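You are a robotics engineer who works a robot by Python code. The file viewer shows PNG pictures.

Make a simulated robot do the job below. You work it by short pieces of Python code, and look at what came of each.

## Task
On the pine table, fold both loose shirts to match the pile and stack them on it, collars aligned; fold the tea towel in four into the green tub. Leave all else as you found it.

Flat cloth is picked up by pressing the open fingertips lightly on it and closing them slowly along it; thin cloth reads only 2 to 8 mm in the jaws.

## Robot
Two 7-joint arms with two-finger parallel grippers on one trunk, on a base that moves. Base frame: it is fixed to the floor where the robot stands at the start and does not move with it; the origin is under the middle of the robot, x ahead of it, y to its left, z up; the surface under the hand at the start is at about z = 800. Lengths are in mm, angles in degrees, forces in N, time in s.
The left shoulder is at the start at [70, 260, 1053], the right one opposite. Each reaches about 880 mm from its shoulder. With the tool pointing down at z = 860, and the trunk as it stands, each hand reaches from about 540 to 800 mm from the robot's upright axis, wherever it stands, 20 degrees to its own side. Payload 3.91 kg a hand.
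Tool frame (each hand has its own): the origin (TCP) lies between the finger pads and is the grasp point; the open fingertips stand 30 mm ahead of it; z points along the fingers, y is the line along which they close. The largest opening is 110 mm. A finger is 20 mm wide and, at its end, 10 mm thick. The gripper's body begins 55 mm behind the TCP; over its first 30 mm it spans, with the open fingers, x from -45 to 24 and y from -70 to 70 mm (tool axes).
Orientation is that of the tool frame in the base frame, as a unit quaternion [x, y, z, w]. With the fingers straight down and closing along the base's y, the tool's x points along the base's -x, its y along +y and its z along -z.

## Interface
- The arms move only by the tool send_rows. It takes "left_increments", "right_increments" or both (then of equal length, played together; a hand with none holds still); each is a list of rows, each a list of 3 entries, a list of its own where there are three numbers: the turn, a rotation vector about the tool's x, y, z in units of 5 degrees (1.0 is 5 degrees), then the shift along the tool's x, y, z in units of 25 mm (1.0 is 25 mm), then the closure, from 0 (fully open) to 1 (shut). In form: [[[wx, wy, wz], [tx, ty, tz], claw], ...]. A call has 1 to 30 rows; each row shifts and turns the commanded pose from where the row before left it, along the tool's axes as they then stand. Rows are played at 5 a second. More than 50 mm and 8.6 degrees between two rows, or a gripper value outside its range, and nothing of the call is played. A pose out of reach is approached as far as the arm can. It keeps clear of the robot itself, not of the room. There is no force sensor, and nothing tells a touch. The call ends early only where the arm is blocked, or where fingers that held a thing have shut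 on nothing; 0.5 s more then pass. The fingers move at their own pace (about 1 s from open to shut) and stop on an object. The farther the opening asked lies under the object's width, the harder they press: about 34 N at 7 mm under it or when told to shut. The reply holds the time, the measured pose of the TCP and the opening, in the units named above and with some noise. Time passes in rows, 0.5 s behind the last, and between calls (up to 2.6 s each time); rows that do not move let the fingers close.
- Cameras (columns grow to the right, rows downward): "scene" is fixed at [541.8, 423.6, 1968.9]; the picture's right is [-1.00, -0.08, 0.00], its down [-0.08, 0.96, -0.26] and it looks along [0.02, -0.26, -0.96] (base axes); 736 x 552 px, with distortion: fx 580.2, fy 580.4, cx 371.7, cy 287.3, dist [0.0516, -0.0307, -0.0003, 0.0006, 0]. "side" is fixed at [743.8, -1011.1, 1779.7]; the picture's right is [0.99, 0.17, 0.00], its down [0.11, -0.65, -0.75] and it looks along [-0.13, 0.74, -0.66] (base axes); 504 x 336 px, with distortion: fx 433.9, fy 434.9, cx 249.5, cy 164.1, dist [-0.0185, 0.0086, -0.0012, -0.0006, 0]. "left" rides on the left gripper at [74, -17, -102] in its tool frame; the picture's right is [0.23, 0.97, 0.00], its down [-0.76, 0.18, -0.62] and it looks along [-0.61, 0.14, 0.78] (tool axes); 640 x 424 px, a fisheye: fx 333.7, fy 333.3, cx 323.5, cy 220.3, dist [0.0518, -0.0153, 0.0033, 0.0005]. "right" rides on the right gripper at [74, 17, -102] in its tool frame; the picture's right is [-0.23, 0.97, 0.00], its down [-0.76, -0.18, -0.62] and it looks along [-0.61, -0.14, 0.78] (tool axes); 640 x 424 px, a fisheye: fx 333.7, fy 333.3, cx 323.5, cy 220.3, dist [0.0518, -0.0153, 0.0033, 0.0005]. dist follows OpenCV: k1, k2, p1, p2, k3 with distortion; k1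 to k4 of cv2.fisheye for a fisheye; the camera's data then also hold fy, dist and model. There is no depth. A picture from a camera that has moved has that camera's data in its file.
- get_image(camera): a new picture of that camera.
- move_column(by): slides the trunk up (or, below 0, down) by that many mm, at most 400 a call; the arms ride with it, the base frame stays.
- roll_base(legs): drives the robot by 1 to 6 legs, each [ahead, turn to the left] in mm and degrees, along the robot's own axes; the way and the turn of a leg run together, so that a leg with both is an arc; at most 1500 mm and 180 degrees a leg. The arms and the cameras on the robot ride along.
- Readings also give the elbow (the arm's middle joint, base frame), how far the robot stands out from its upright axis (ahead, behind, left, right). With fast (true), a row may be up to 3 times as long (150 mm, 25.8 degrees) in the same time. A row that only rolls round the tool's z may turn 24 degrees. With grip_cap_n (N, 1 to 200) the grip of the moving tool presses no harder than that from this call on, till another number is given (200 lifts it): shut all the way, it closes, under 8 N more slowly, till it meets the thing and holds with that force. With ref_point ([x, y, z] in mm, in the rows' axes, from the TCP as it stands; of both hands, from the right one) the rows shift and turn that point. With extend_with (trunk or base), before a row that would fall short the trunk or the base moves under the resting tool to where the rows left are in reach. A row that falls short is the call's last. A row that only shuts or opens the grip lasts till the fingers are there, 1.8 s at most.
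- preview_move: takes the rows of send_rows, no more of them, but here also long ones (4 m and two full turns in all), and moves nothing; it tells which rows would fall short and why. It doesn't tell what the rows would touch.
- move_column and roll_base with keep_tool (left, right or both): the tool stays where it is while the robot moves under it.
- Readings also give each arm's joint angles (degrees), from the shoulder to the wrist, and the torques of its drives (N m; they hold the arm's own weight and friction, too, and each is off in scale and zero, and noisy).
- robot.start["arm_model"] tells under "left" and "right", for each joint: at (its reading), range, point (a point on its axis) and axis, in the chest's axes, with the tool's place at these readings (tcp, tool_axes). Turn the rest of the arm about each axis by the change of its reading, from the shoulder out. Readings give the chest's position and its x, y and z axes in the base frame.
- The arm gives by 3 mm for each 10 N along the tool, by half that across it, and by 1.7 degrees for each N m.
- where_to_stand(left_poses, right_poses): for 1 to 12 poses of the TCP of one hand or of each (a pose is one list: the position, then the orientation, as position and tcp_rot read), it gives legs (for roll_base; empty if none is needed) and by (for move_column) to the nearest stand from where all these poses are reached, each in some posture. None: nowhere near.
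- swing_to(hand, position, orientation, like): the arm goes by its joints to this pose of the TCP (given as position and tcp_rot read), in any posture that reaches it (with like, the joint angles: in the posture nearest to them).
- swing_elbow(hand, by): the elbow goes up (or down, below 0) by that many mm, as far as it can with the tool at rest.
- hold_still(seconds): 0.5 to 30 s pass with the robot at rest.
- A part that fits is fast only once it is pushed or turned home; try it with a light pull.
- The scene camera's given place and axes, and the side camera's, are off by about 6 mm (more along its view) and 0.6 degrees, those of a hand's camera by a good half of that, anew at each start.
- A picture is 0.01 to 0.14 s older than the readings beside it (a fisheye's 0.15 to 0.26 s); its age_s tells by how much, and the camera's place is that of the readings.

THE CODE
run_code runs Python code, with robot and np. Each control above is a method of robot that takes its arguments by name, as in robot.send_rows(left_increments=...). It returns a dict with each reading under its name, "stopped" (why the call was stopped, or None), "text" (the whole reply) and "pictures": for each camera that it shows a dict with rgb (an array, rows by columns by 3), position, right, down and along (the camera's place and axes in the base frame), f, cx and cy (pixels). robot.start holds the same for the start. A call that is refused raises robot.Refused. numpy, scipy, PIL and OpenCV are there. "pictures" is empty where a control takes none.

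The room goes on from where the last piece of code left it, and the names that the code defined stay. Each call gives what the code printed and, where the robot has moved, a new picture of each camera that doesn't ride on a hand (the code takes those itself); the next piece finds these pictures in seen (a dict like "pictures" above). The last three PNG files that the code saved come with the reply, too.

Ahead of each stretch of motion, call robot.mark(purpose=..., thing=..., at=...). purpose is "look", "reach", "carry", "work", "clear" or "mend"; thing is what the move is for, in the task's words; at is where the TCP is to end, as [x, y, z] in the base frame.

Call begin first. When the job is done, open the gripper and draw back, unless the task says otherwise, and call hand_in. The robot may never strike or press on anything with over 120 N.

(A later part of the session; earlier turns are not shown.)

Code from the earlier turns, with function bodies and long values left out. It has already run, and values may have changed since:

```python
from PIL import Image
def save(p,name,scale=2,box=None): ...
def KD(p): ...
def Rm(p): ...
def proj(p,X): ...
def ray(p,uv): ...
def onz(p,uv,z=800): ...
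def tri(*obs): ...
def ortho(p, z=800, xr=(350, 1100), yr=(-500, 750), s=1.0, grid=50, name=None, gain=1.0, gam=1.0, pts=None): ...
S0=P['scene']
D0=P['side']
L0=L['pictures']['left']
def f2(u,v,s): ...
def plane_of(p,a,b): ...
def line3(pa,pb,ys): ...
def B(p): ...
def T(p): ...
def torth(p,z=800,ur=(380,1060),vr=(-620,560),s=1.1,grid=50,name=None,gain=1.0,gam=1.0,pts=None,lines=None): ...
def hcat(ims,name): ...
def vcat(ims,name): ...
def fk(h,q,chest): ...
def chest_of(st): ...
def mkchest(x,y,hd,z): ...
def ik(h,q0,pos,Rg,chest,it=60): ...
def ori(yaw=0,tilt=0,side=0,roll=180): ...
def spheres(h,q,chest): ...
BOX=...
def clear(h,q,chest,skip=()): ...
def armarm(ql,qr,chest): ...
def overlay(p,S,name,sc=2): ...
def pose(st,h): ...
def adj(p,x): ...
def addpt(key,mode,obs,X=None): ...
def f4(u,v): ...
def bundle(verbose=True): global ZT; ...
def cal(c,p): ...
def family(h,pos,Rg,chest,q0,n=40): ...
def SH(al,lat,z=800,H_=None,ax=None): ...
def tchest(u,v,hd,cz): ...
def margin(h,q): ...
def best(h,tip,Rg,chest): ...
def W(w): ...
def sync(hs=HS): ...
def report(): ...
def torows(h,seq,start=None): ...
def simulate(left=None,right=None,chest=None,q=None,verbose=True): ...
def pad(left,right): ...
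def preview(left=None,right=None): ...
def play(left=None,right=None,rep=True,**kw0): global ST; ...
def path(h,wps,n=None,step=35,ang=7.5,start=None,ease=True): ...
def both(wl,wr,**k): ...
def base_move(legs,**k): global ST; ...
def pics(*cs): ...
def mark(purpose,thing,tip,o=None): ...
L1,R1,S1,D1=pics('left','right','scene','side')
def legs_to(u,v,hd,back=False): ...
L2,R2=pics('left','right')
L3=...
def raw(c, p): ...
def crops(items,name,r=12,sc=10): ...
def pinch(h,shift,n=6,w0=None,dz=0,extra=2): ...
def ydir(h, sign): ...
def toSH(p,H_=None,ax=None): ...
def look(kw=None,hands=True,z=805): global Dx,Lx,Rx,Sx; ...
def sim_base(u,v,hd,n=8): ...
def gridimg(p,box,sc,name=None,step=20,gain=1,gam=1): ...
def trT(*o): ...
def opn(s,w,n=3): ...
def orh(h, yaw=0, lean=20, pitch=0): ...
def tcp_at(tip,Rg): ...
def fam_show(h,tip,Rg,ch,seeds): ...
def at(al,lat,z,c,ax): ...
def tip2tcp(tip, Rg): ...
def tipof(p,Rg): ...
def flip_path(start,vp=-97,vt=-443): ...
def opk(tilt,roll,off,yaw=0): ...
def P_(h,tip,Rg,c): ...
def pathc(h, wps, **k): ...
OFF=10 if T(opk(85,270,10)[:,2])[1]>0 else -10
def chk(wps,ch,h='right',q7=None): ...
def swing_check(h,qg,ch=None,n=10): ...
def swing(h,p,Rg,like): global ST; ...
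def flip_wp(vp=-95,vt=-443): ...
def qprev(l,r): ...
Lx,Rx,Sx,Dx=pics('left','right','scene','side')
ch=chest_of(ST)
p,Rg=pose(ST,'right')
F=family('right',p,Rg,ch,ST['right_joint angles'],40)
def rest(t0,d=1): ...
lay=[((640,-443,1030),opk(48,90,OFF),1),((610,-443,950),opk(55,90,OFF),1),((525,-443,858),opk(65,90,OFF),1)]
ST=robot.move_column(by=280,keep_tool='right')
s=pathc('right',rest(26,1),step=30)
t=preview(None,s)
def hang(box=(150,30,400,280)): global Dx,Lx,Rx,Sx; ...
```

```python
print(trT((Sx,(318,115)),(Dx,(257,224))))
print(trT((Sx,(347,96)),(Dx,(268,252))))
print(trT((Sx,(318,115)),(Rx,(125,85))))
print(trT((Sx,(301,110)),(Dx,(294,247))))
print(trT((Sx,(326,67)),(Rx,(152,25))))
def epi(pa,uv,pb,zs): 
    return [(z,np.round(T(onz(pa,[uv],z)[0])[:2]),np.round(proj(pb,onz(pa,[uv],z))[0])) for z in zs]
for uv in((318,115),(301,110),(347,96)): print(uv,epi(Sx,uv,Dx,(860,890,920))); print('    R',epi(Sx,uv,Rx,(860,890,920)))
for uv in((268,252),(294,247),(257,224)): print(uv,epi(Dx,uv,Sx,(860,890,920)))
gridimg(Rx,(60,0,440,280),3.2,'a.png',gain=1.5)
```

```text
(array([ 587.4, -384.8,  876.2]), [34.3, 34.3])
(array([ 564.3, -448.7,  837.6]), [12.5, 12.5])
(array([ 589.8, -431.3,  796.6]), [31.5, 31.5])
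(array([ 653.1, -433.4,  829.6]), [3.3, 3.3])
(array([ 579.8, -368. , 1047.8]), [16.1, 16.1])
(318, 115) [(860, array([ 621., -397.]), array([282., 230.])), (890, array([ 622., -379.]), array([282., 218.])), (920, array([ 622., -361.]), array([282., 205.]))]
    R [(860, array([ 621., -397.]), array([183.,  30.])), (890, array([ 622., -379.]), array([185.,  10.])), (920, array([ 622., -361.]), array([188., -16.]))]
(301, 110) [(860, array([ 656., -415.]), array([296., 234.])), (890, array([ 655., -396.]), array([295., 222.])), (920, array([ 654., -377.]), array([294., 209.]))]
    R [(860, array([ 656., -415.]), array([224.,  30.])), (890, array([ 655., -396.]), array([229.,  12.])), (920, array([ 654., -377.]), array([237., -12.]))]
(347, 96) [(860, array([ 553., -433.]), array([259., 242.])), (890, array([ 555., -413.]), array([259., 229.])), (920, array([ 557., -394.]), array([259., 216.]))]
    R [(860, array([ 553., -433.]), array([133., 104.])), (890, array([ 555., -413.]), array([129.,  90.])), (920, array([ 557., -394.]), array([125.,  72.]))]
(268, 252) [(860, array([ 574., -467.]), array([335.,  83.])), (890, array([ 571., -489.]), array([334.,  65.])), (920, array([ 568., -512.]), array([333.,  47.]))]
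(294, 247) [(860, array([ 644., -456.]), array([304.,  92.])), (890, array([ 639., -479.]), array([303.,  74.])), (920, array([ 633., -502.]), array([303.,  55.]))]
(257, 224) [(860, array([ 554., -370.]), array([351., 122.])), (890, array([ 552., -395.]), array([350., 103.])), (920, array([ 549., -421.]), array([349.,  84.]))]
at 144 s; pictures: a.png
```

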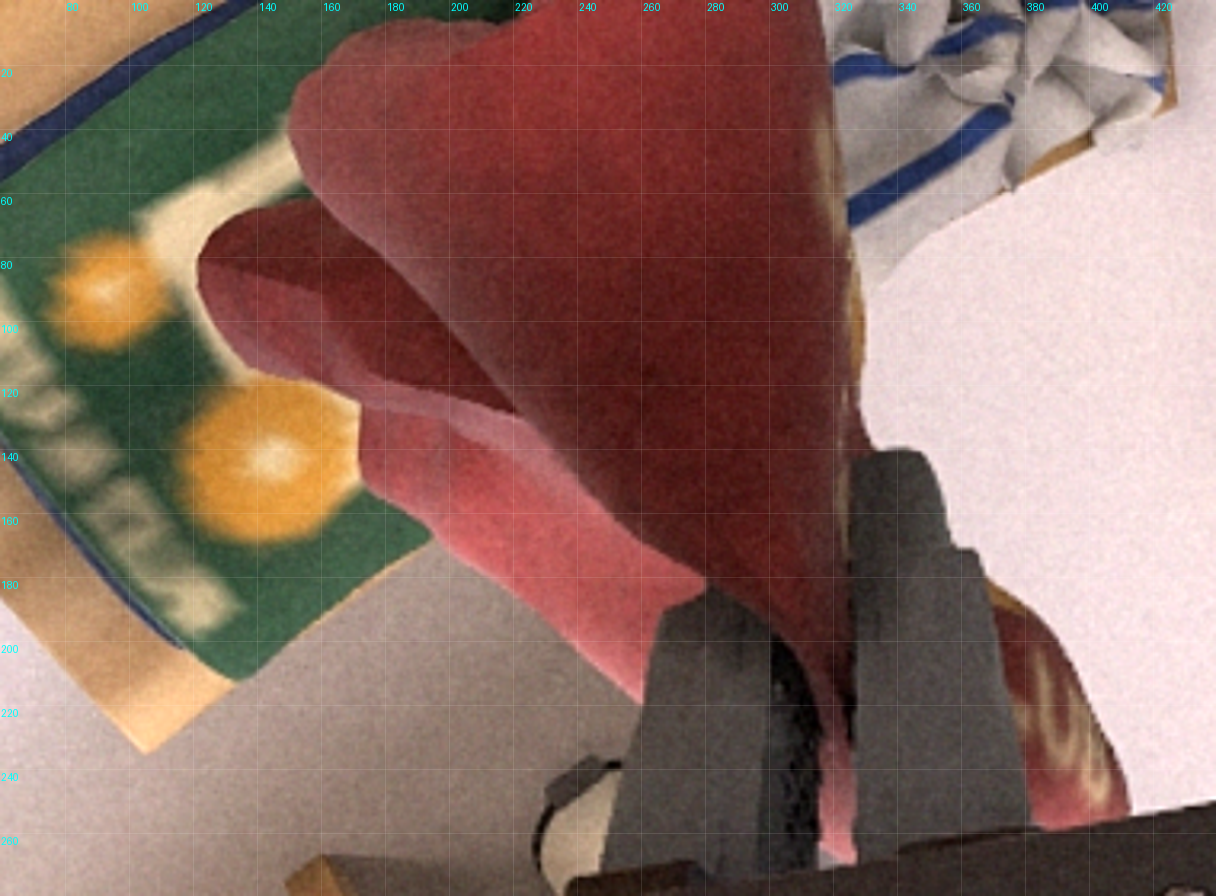

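```python
Y=1.8
wp=[((665,-441,1045),opk(47,90,OFF,Y),1),((682,-441,1012),opk(51,90,OFF,Y),1),((648,-442,965),opk(56,90,OFF,Y),1),((592,-444,912),opk(62,90,OFF,Y),1),((545,-446,875),opk(67,90,OFF,Y),1),((524,-447,860),opk(68,90,OFF,Y),1)]
s=pathc('right',wp,step=20); simulate(None,s); t=preview(None,s)
if t=='every row is in reach':
    mark('carry','red shirt',(500,-447,870)); play(None,s); hang()
    hcat([torth(Sx,852,(440,760),(-580,-330),2.6,grid=20),torth(Dx,852,(440,760),(-580,-330),2.6,grid=20)],'c.png')
```

```text
n 20 {'r.table': (26, 19), 'r.marg': (19, 11)} {'left': array([ 118.,   40., -112.,   99.,  -59.,   33.,   66.]), 'right': array([ 14.,  -4.,   2.,  76.,  11., -21.,  82.])}
preview: every row is in reach
left tip [ 355.5   55.7 1180.5] err [-0.1 -0.2  0.6] w 30.7 q [ 118.   40. -112.   99.  -59.   33.   66.] {'shelf': 351, 'cloths': 323, 'tub': 504, 'wall': 593, 'table': 450}
right tip [ 525.2 -440.7  860.7] err [0.4 0.  1.1] w 6.5 q [ 14.  -3.   2.  76.  11. -21.  82.] {'shelf': 311, 'cloths': 310, 'tub': 327, 'wall': 523, 'table': 27}
base [-186.6 -171.9] 1.4 chest z 1333.2 aa 400 t 150.8 stopped None
at 151 s; pictures: scene, side, a.png, b.png, c.png
```

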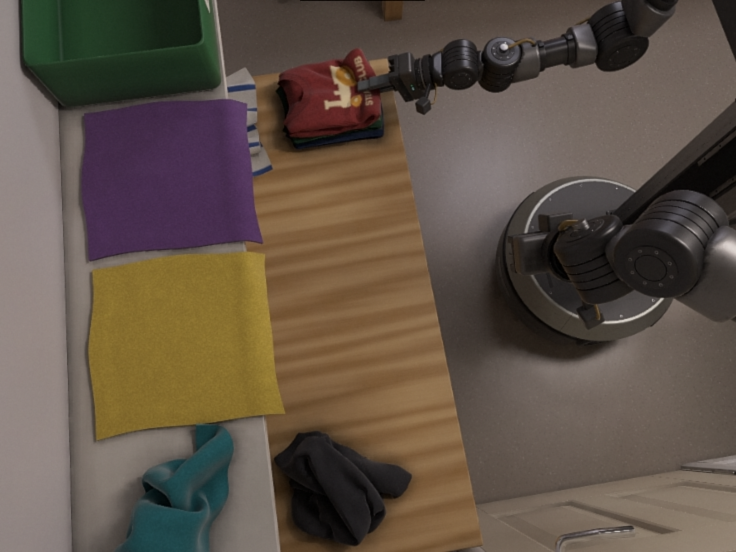

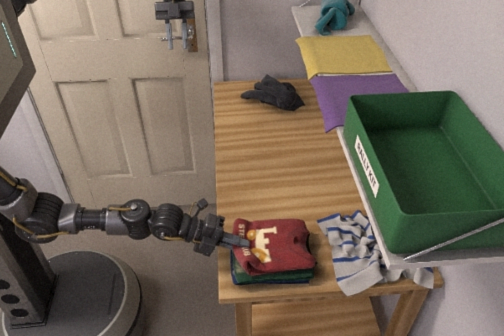

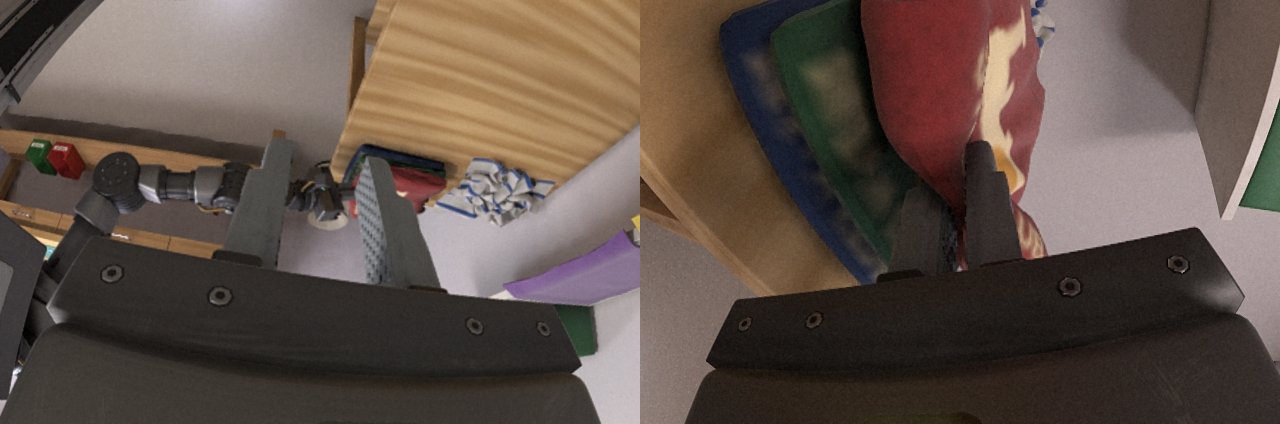

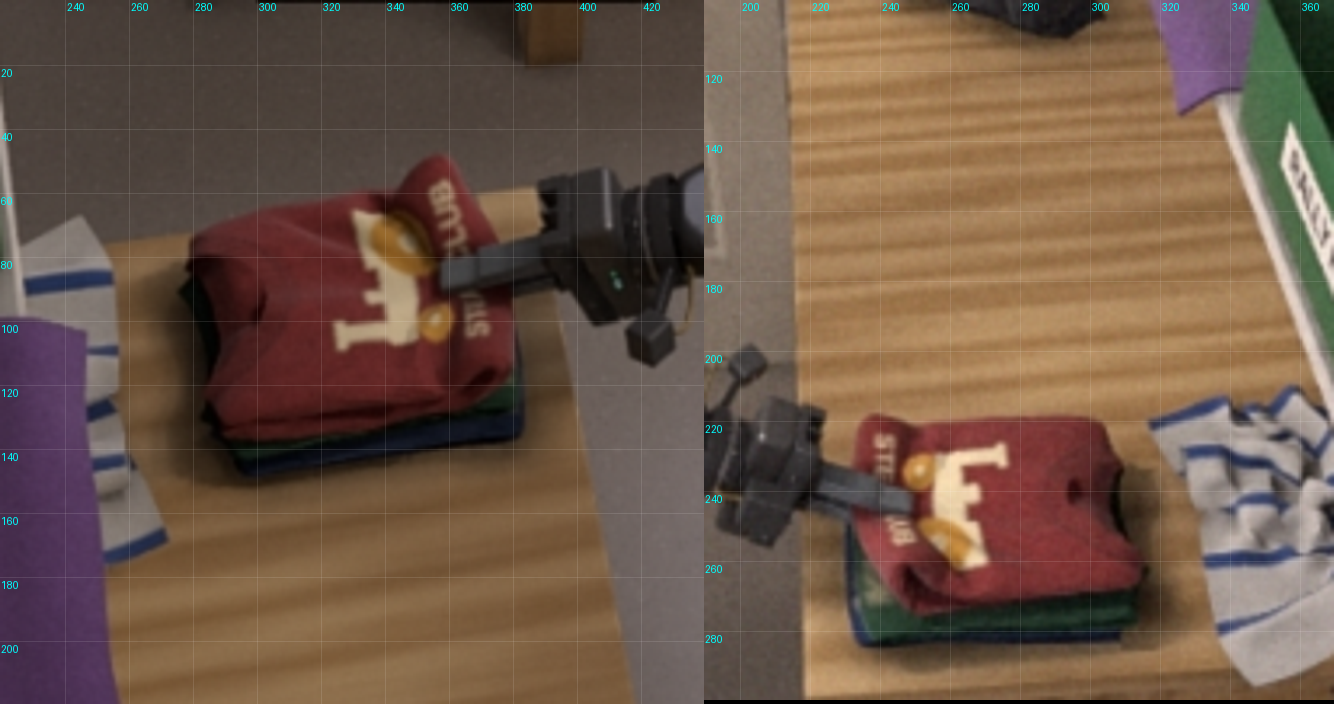

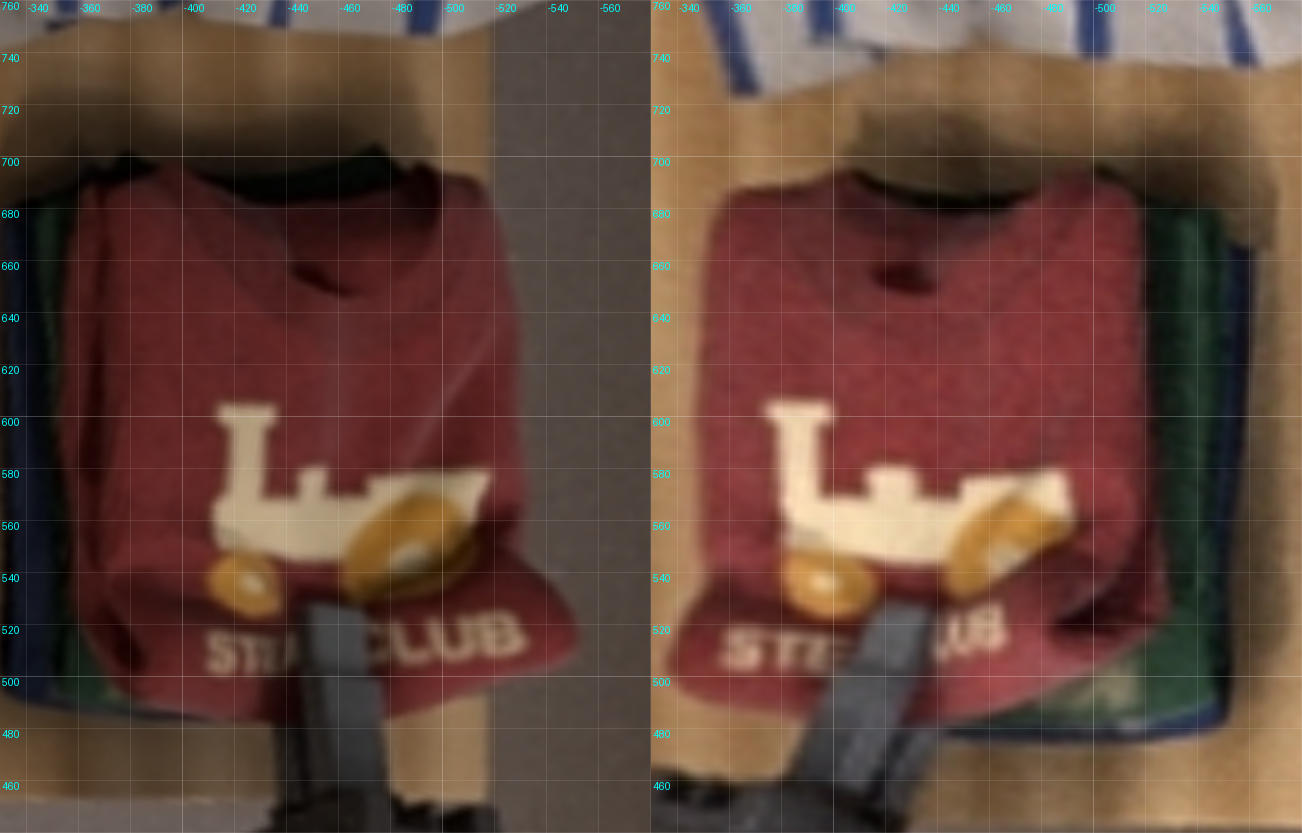

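```python
o=opk(80,90,OFF,Y)
s=pathc('right',[((521,-448,858),o,1)],n=3)
s+=pathc('right',[((521,-448,864),o,W(24))],n=2,start=s[-1]); s+=[s[-1]]*2
s+=pathc('right',[((490,-443,864),o,W(30)),((455,-437,868),o,W(30)),((430,-430,885),opk(74,90,OFF,Y),W(30))],step=14,start=s[-1])
simulate(None,s); t=preview(None,s)
if t=='every row is in reach':
    mark('clear','red shirt',(430,-430,865)); play(None,s); hang()
    hcat([torth(Sx,860,(440,760),(-580,-330),2.6,grid=20),torth(Dx,860,(440,760),(-580,-330),2.6,grid=20)],'c.png')
```

```text
n 16 {'r.table': (5, 2), 'r.marg': (17, 14)} {'left': array([ 118.,   40., -112.,   99.,  -59.,   33.,   66.]), 'right': array([ -2.,  -6.,   0.,  96.,  12., -18.,  80.])}
preview: every row is in reach
left tip [ 355.3   56.  1180.6] err [-0.3  0.1  0.7] w 30.7 q [ 118.   40. -112.   99.  -59.   33.   66.] {'shelf': 351, 'cloths': 323, 'tub': 505, 'wall': 593, 'table': 449}
right tip [ 430.6 -425.   886.5] err [0.  0.1 1.9] w 30.4 q [ -2.  -6.  -0.  96.  12. -19.  80.] {'shelf': 398, 'cloths': 387, 'tub': 413, 'wall': 619, 'table': 106}
base [-186.7 -171.8] 1.4 chest z 1332.9 aa 398 t 154.8 stopped None
at 155 s; pictures: scene, side, a.png, b.png, c.png
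```

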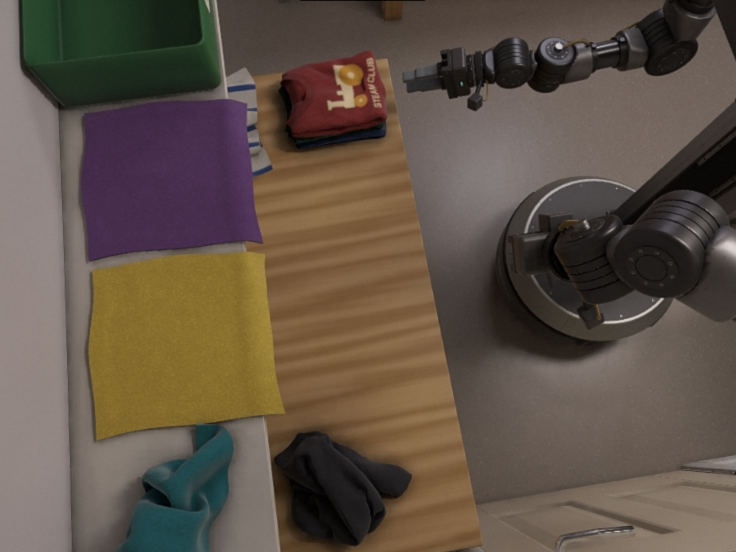

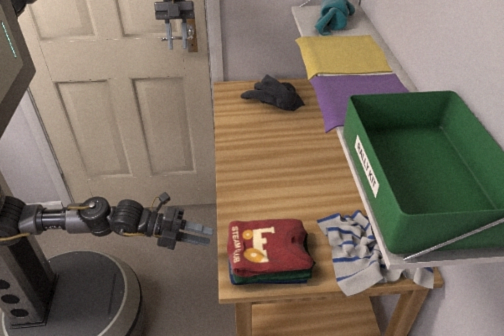

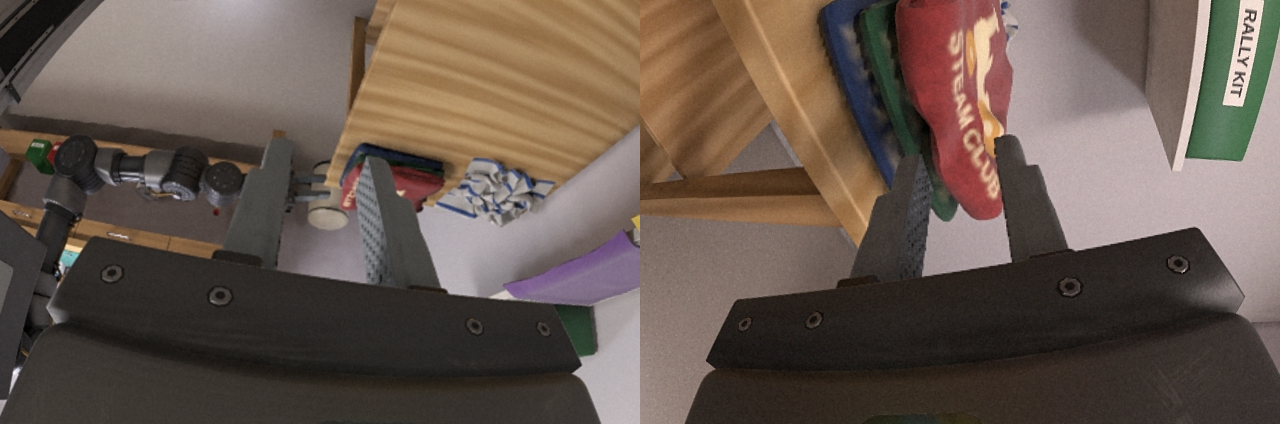

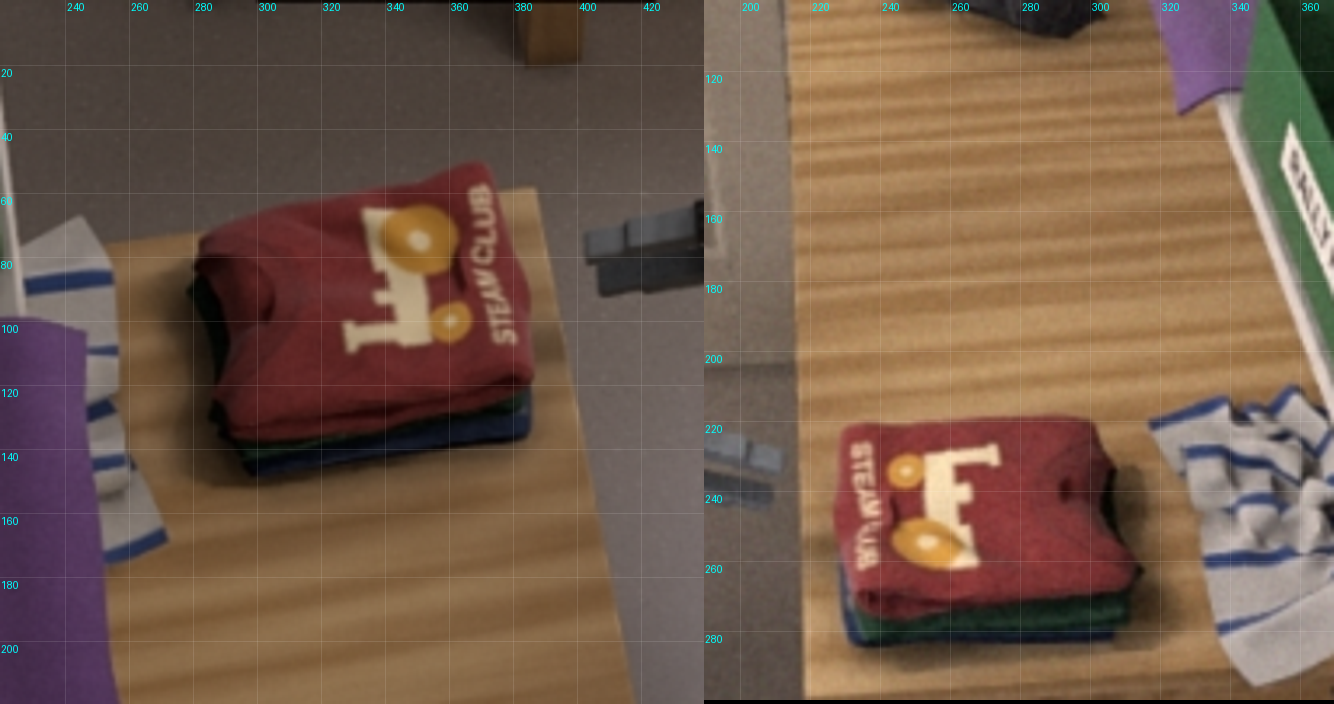

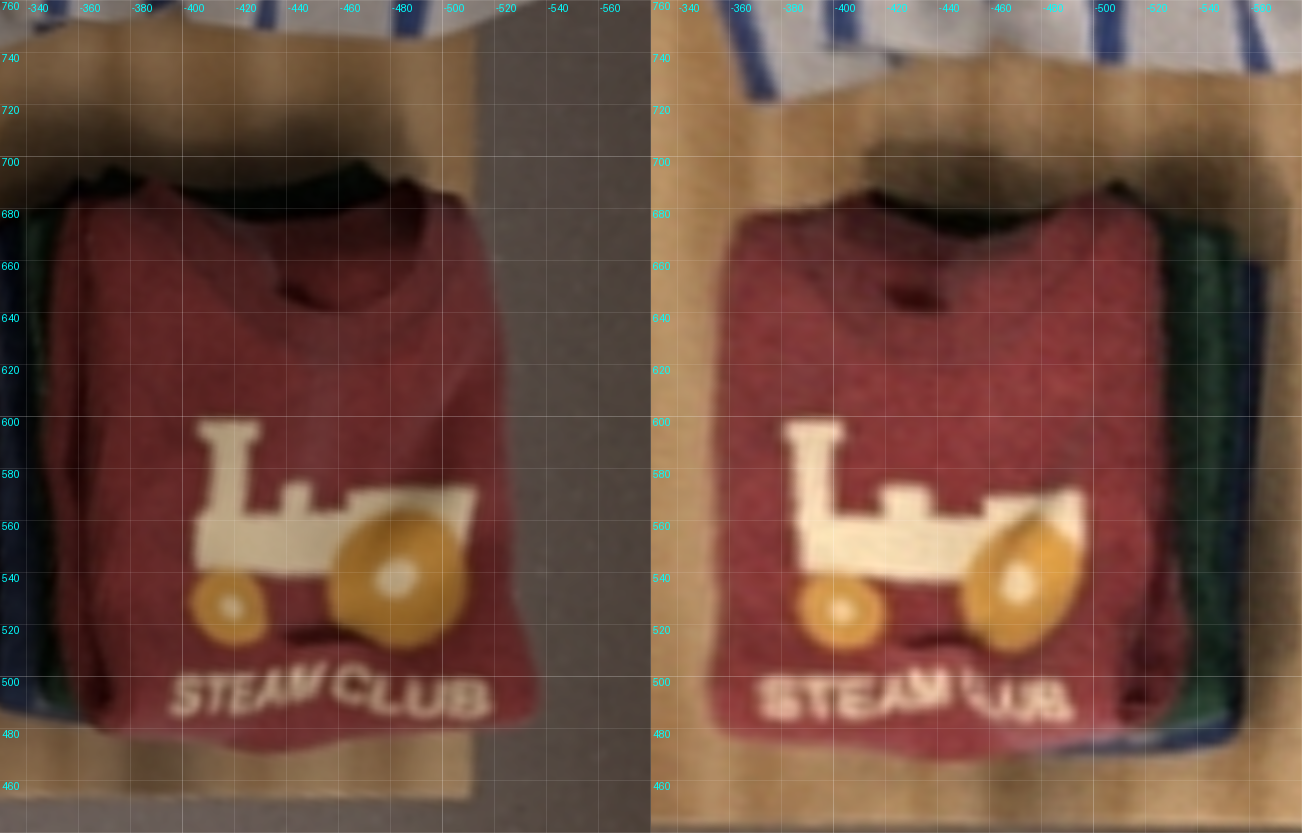

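```python
def wheel(Suv,Duv): return trT((Sx,Suv),(Dx,Duv))
print(wheel((350.5,74.6),(253.3,254.4)),wheel((360.2,100),(247.2,233.8)))
o=ori(2,55,0,180)
s=path('right',[((490,-438,925),ori(0,64,0,135),W(55)),((570,-441,905),o,W(70)),((580,-441,880),o,W(70))])
s+=path('right',[((580,-441,846),o,None)],n=5,start=s[-1])
simulate(None,s); t=preview(None,s)
if t=='every row is in reach':
    mark('work','red shirt',(580,-441,846),(2,55)); play(None,s); hang()
```

```text
(array([ 536.8, -477.4,  867.8]), [1.7, 1.7]) (array([ 526.1, -411.4,  871.2]), [1.8, 1.8])
n 21 {'r.table': (69, 20), 'r.marg': (7, 12)} {'left': array([ 118.,   40., -112.,   99.,  -59.,   33.,   66.]), 'right': array([ 33., -13.,  34.,  62.,  -3., -36., 145.])}
preview: every row is in reach
left tip [ 354.2   56.2 1181.1] err [-1.5  0.3  1.2] w 30.7 q [ 118.   40. -112.   99.  -59.   33.   66.] {'shelf': 353, 'cloths': 324, 'tub': 506, 'wall': 594, 'table': 450}
right tip [ 580.9 -440.4  851.8] err [0.7 0.5 5.7] w 68.4 q [ 31. -11.  29.  62.  -4. -37. 152.] {'shelf': 234, 'cloths': 251, 'tub': 249, 'wall': 458, 'table': 75}
base [-186.7 -171.8] 1.4 chest z 1333.3 aa 395 t 159.4 stopped None
at 160 s; pictures: scene, side, a.png, b.png
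```

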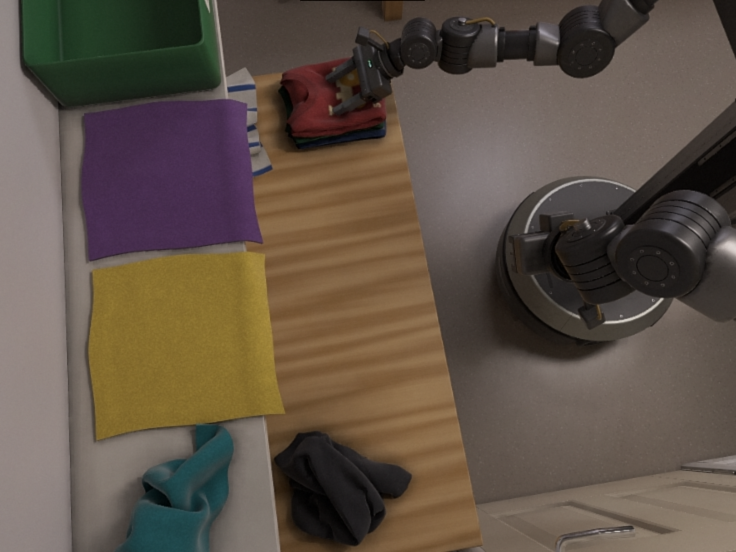

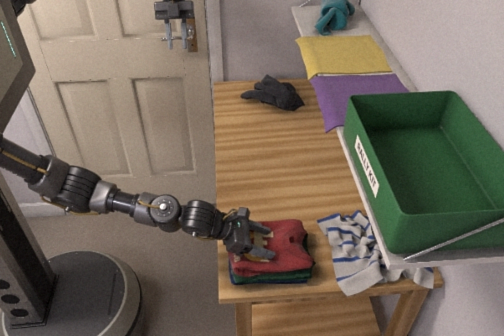

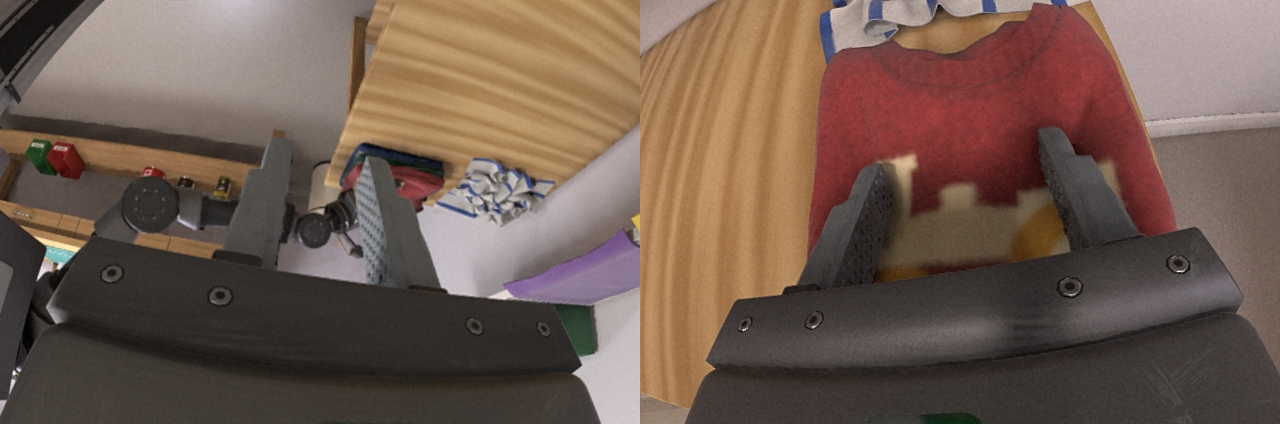

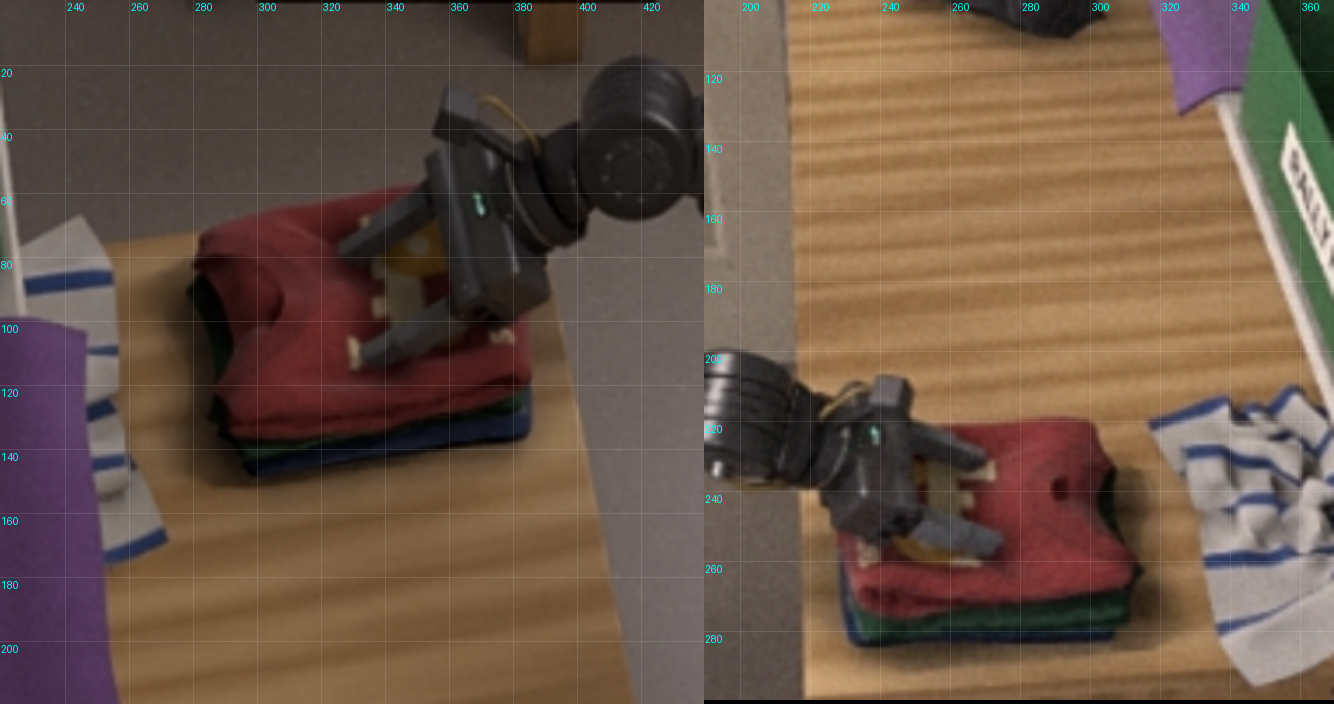

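```python
s=path('right',[((578,-441,885),o,None),((500,-420,960),ori(2,50,0,180),W(50))],step=30)
simulate(None,s); mark('clear','red shirt',(500,-420,960),(2,50)); play(None,s); hang()
gridimg(Sx,(260,415,430,552),7,'c.png',step=10,gain=3.2,gam=.8)
```

```text
n 6 {'r.marg': (8, 4)} {'left': array([ 118.,   40., -112.,   99.,  -59.,   33.,   66.]), 'right': array([ 23., -14.,  14.,  98.,  14., -68., 147.])}
left tip [ 355.4   55.8 1180.8] err [-0.2 -0.1  0.9] w 30.7 q [ 118.   40. -112.   99.  -59.   33.   66.] {'shelf': 352, 'cloths': 323, 'tub': 504, 'wall': 593, 'table': 451}
right tip [ 500.5 -419.8  961.4] err [0.6 0.2 1.5] w 50.4 q [ 22. -11.  10.  98.  11. -69. 155.] {'shelf': 282, 'cloths': 276, 'tub': 286, 'wall': 536, 'table': 193}
base [-186.7 -171.8] 1.4 chest z 1332.8 aa 393 t 161.3 stopped None
at 161 s; pictures: scene, side, a.png, b.png, c.png
```

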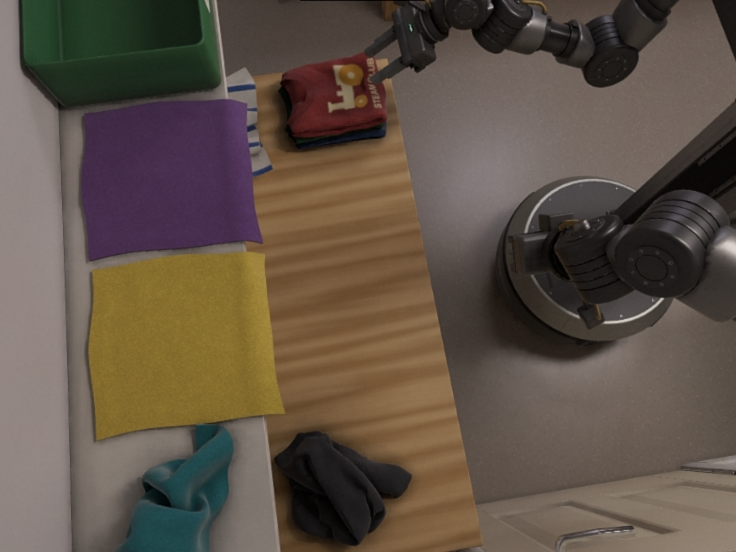

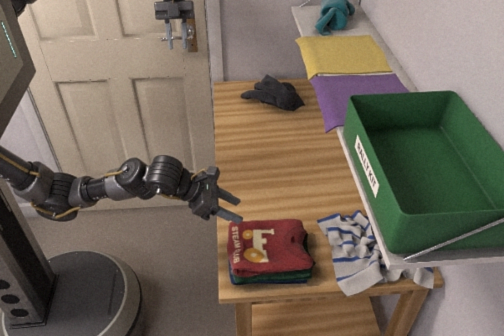

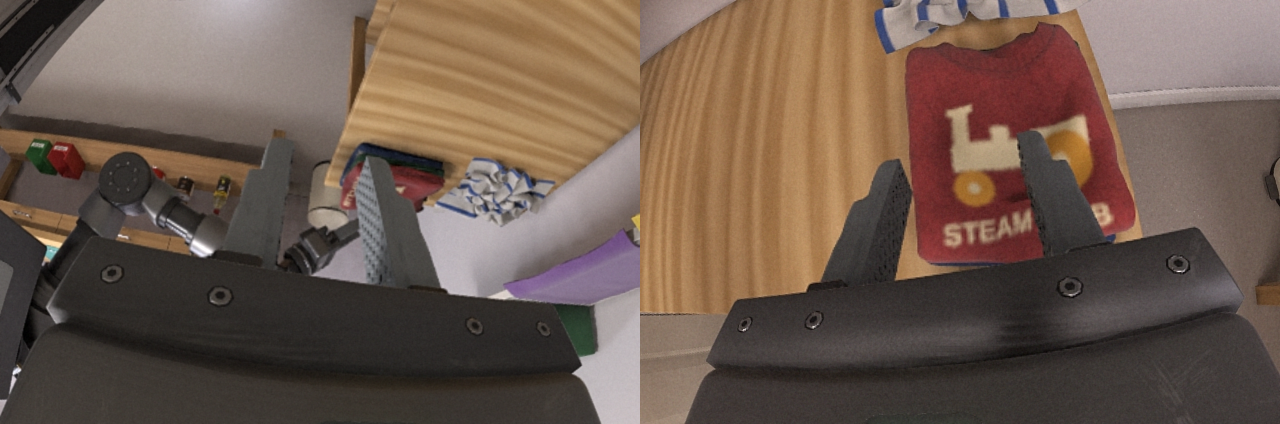

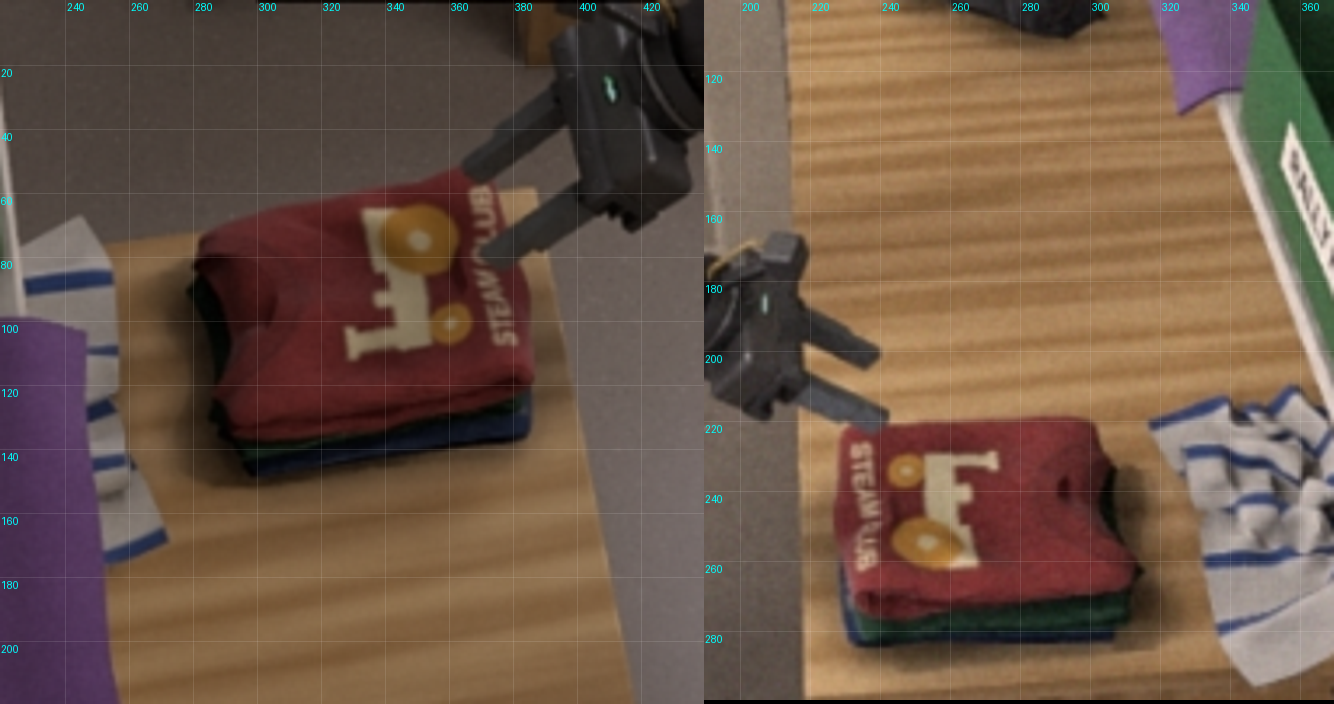

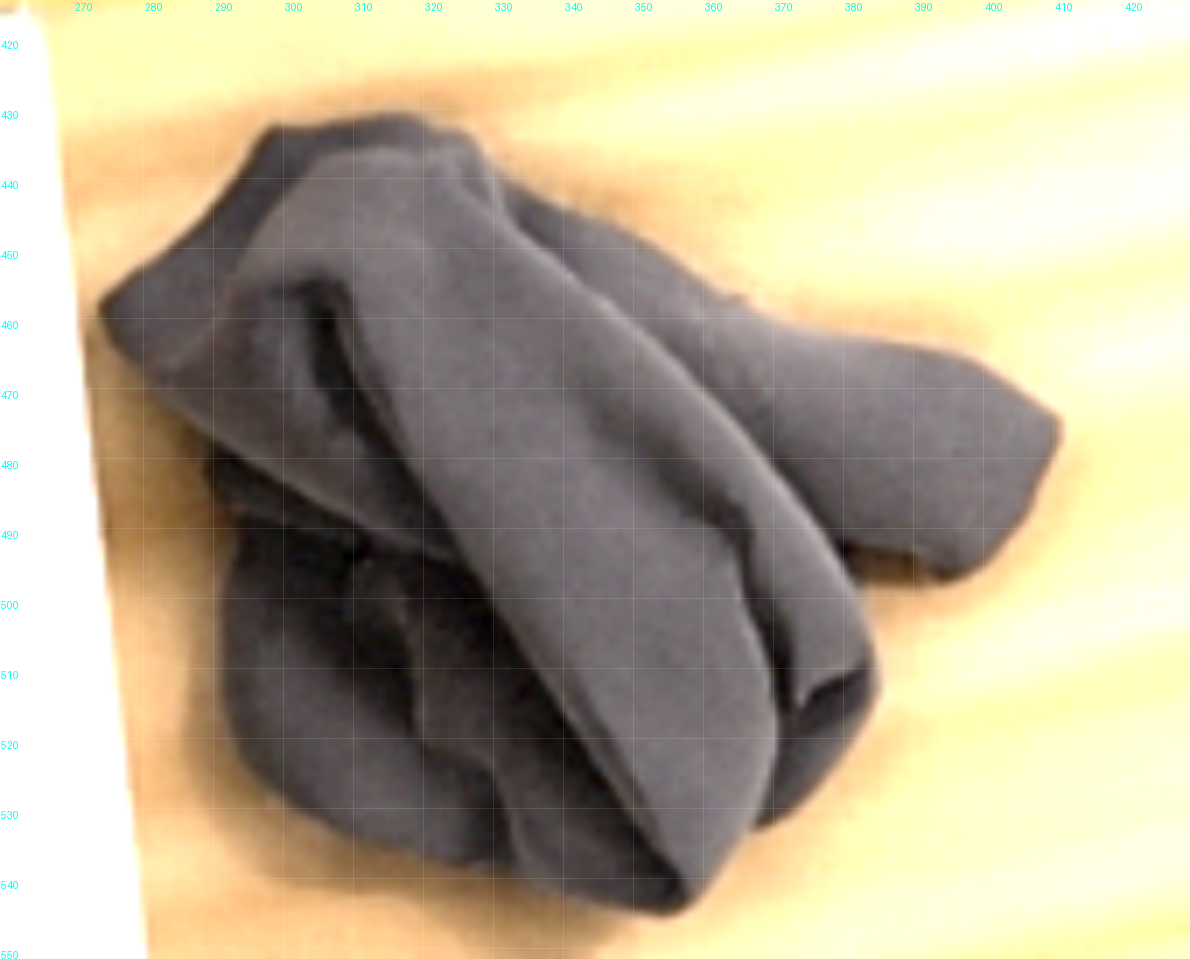

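```python
D0c,S0c=cal('side',D0),cal('scene',S0)
print('door foot',T(onz(D0c,[f2(335,630,3),f2(640,612,3),f2(60,648,3)],5)))
print('scene door foot',T(onz(S0c,[f2(960,1012,2),f2(1350,940,2)],5)))
print('handle',trT((S0c,f2(1262,1060,2)),(D0c,f2(475,122,3))))
for p,n in((cal('left',L0),'L0'),(L1,'L1'),(L2,'L2'),(L3,'L3')): pass
hcat([gridimg(cal('left',L0),(440,40,640,290),3,gain=2.2),gridimg(L1,(0,0,130,260),3,gain=2.2),gridimg(L3,(0,130,220,380),1.8,gain=2.5)],'a.png')
gridimg(Dx,(232,66,314,120),14,'b.png',step=10,gain=2.6)
torth(Sx,830,(520,860),(200,520),3,grid=20,gain=3,name='c.png')
```

```text
door foot [[-168.   532.3    5. ]
 [ 394.6  532.2    5. ]
 [-664.2  527.2    5. ]]
scene door foot [[ 306.   536.     5. ]
 [-332.3  528.     5. ]]
handle (array([ 243.4,  476.7, 1008.7]), [6.6, 6.6])
at 161 s; pictures: a.png, b.png, c.png
```

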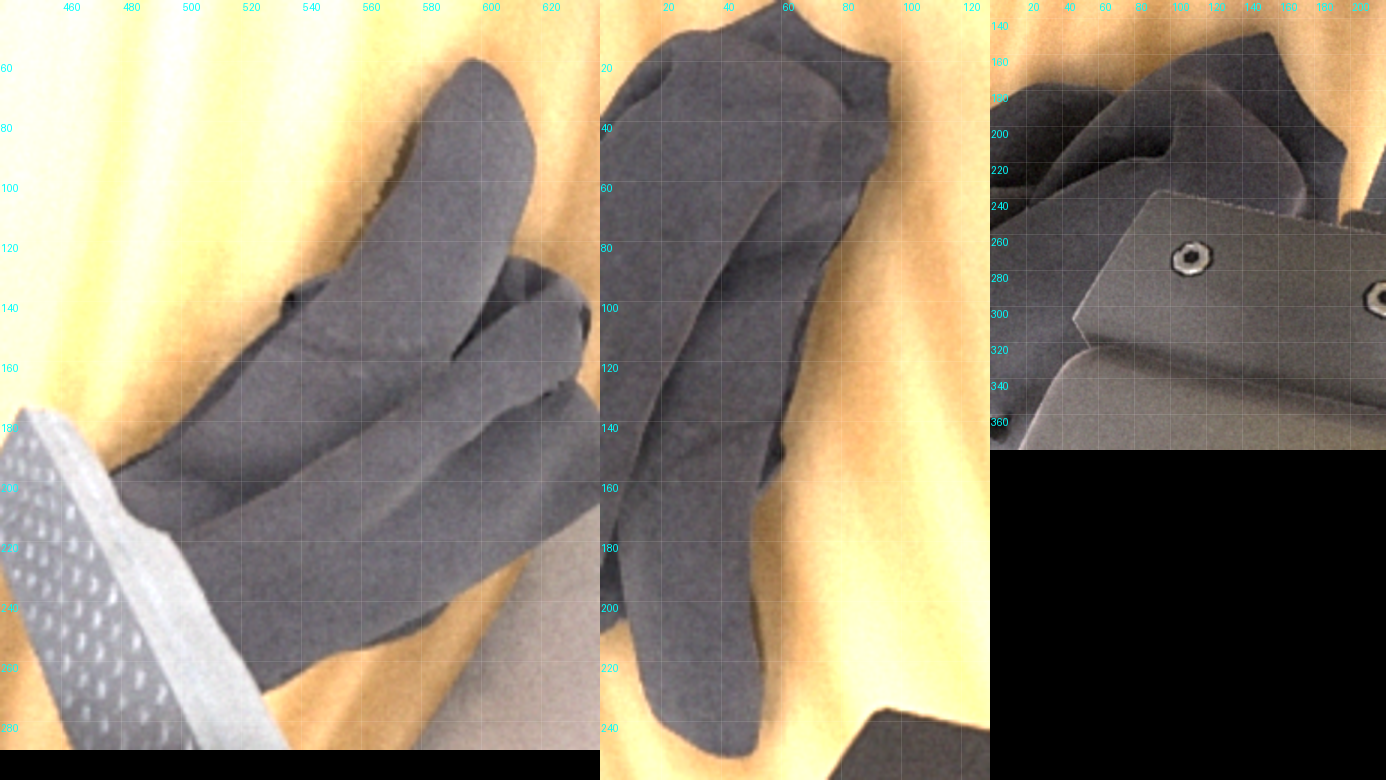

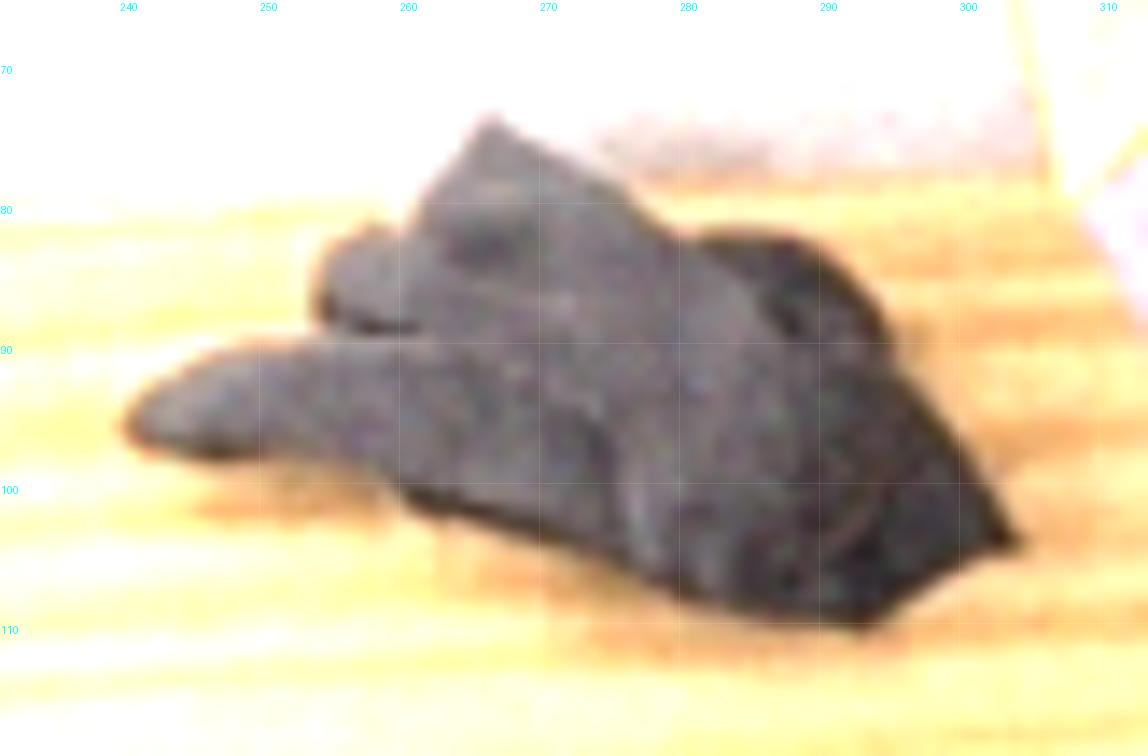

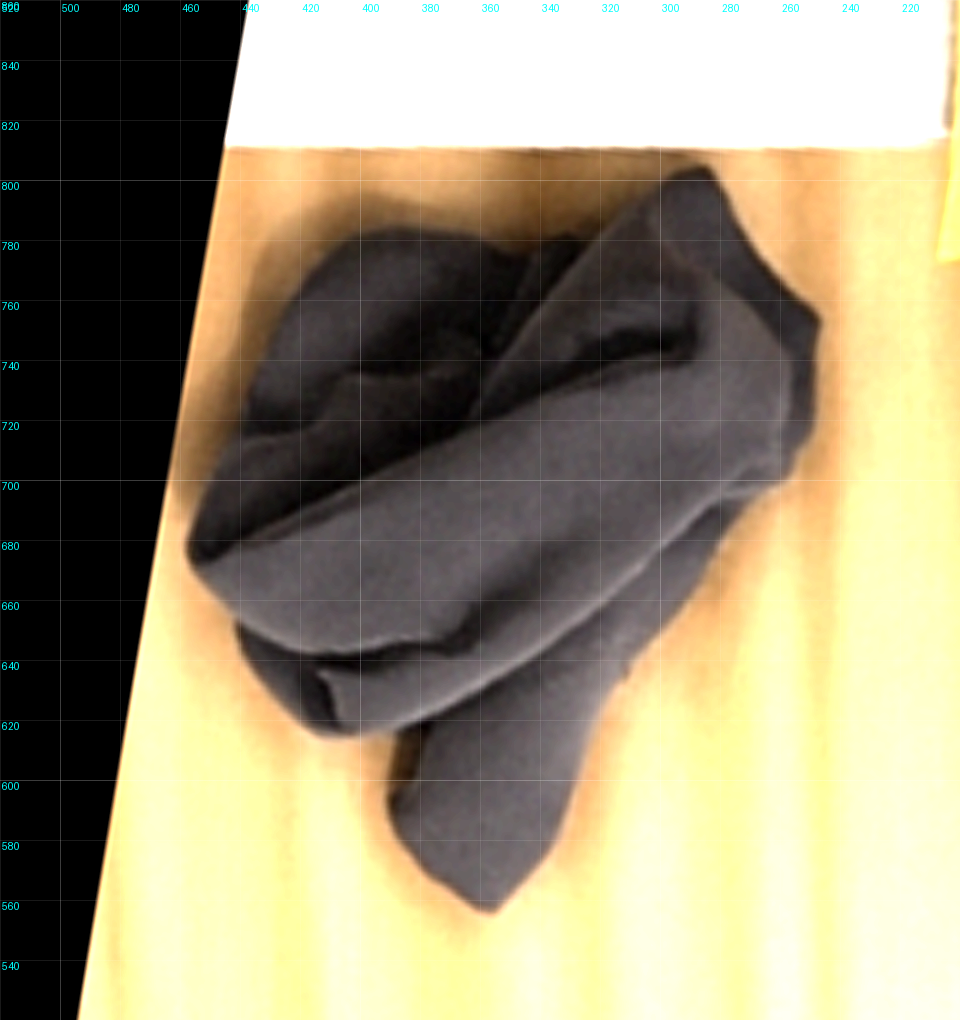

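```python
BOX['door']=([-2000,526,0],[1100,800,2500]); BOX['handle']=([225,462,975],[390,530,1045])
for (bu,bv,hd) in((-20,-150,20),(0,-130,15),(0,-100,10),(-50,-120,20),(30,-120,10)):
  for cz in(1080,1180):
    c2=tchest(bu,bv,hd,cz)
    for yaw,tilt in((10,25),(25,35)):
        Rg=ori(yaw,tilt); q,e=ik('left',[115,20,-118,90,-50,0,-20],tip2tcp((582,362,803),Rg),Rg,c2); c=clear('left',q,c2)
        print((bu,bv,hd,cz),(yaw,tilt),round(e*200),np.round(q),c['door'],c['handle'],c['cloths'])
print(ST['stands out'])
```

```text
(-20, -150, 20, 1080) (10, 25) 0 [ 105.   23. -130.   68.  -43.    9.  -48.] 89 72 208
(-20, -150, 20, 1080) (25, 35) 0 [ 105.   25. -128.   78.  -44.  -11.  -29.] 82 66 223
(-20, -150, 20, 1180) (10, 25) 0 [  94.   21. -131.   61.  -35.    6.  -49.] 89 90 208
(-20, -150, 20, 1180) (25, 35) 0 [  94.   23. -130.   72.  -35.  -15.  -32.] 89 95 223
(0, -130, 15, 1080) (10, 25) 0 [ 109.   33. -130.   83.  -45.    1.  -43.] 44 56 208
(0, -130, 15, 1080) (25, 35) 0 [ 108.   33. -129.   92.  -47.  -18.  -23.] 43 53 224
(0, -130, 15, 1180) (10, 25) 0 [  97.   31. -131.   77.  -36.   -4.  -45.] 49 79 208
(0, -130, 15, 1180) (25, 35) 0 [  97.   31. -131.   86.  -37.  -23.  -27.] 49 86 223
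(0, -100, 10, 1080) (10, 25) 0 [ 111.   39. -130.   92.  -47.   -4.  -38.] 10 50 209
(0, -100, 10, 1080) (25, 35) 0 [ 110.   38. -130.  100.  -51.  -22.  -17.] 15 48 225
(0, -100, 10, 1180) (10, 25) 0 [  99.   37. -132.   86.  -38.  -10.  -41.] 15 70 208
(0, -100, 10, 1180) (25, 35) 0 [  98.   36. -132.   93.  -40.  -29.  -21.] 22 78 224
(-50, -120, 20, 1080) (10, 25) 0 [ 103.   17. -130.   61.  -43.   12.  -47.] 89 69 208
(-50, -120, 20, 1080) (25, 35) 0 [ 104.   18. -128.   72.  -45.   -9.  -28.] 84 64 223
(-50, -120, 20, 1180) (10, 25) 0 [  93.   15. -131.   54.  -36.    9.  -48.] 89 92 208
(-50, -120, 20, 1180) (25, 35) 0 [  93.   16. -130.   65.  -37.  -13.  -31.] 93 91 223
(30, -120, 10, 1080) (10, 25) 0 [ 113.   44. -131.   97.  -48.   -6.  -39.] 6 49 209
(30, -120, 10, 1080) (25, 35) 0 [ 112.   43. -131.  105.  -51.  -25.  -18.] 11 47 225
(30, -120, 10, 1180) (10, 25) 0 [ 100.   43. -133.   92.  -37.  -12.  -42.] 11 69 208
(30, -120, 10, 1180) (25, 35) 0 [  99.   41. -133.   99.  -39.  -31.  -23.] 17 75 224
[690.0, 280.0, 560.0, 330.0]
at 161 s; pictures: none, as the robot has not moved
```

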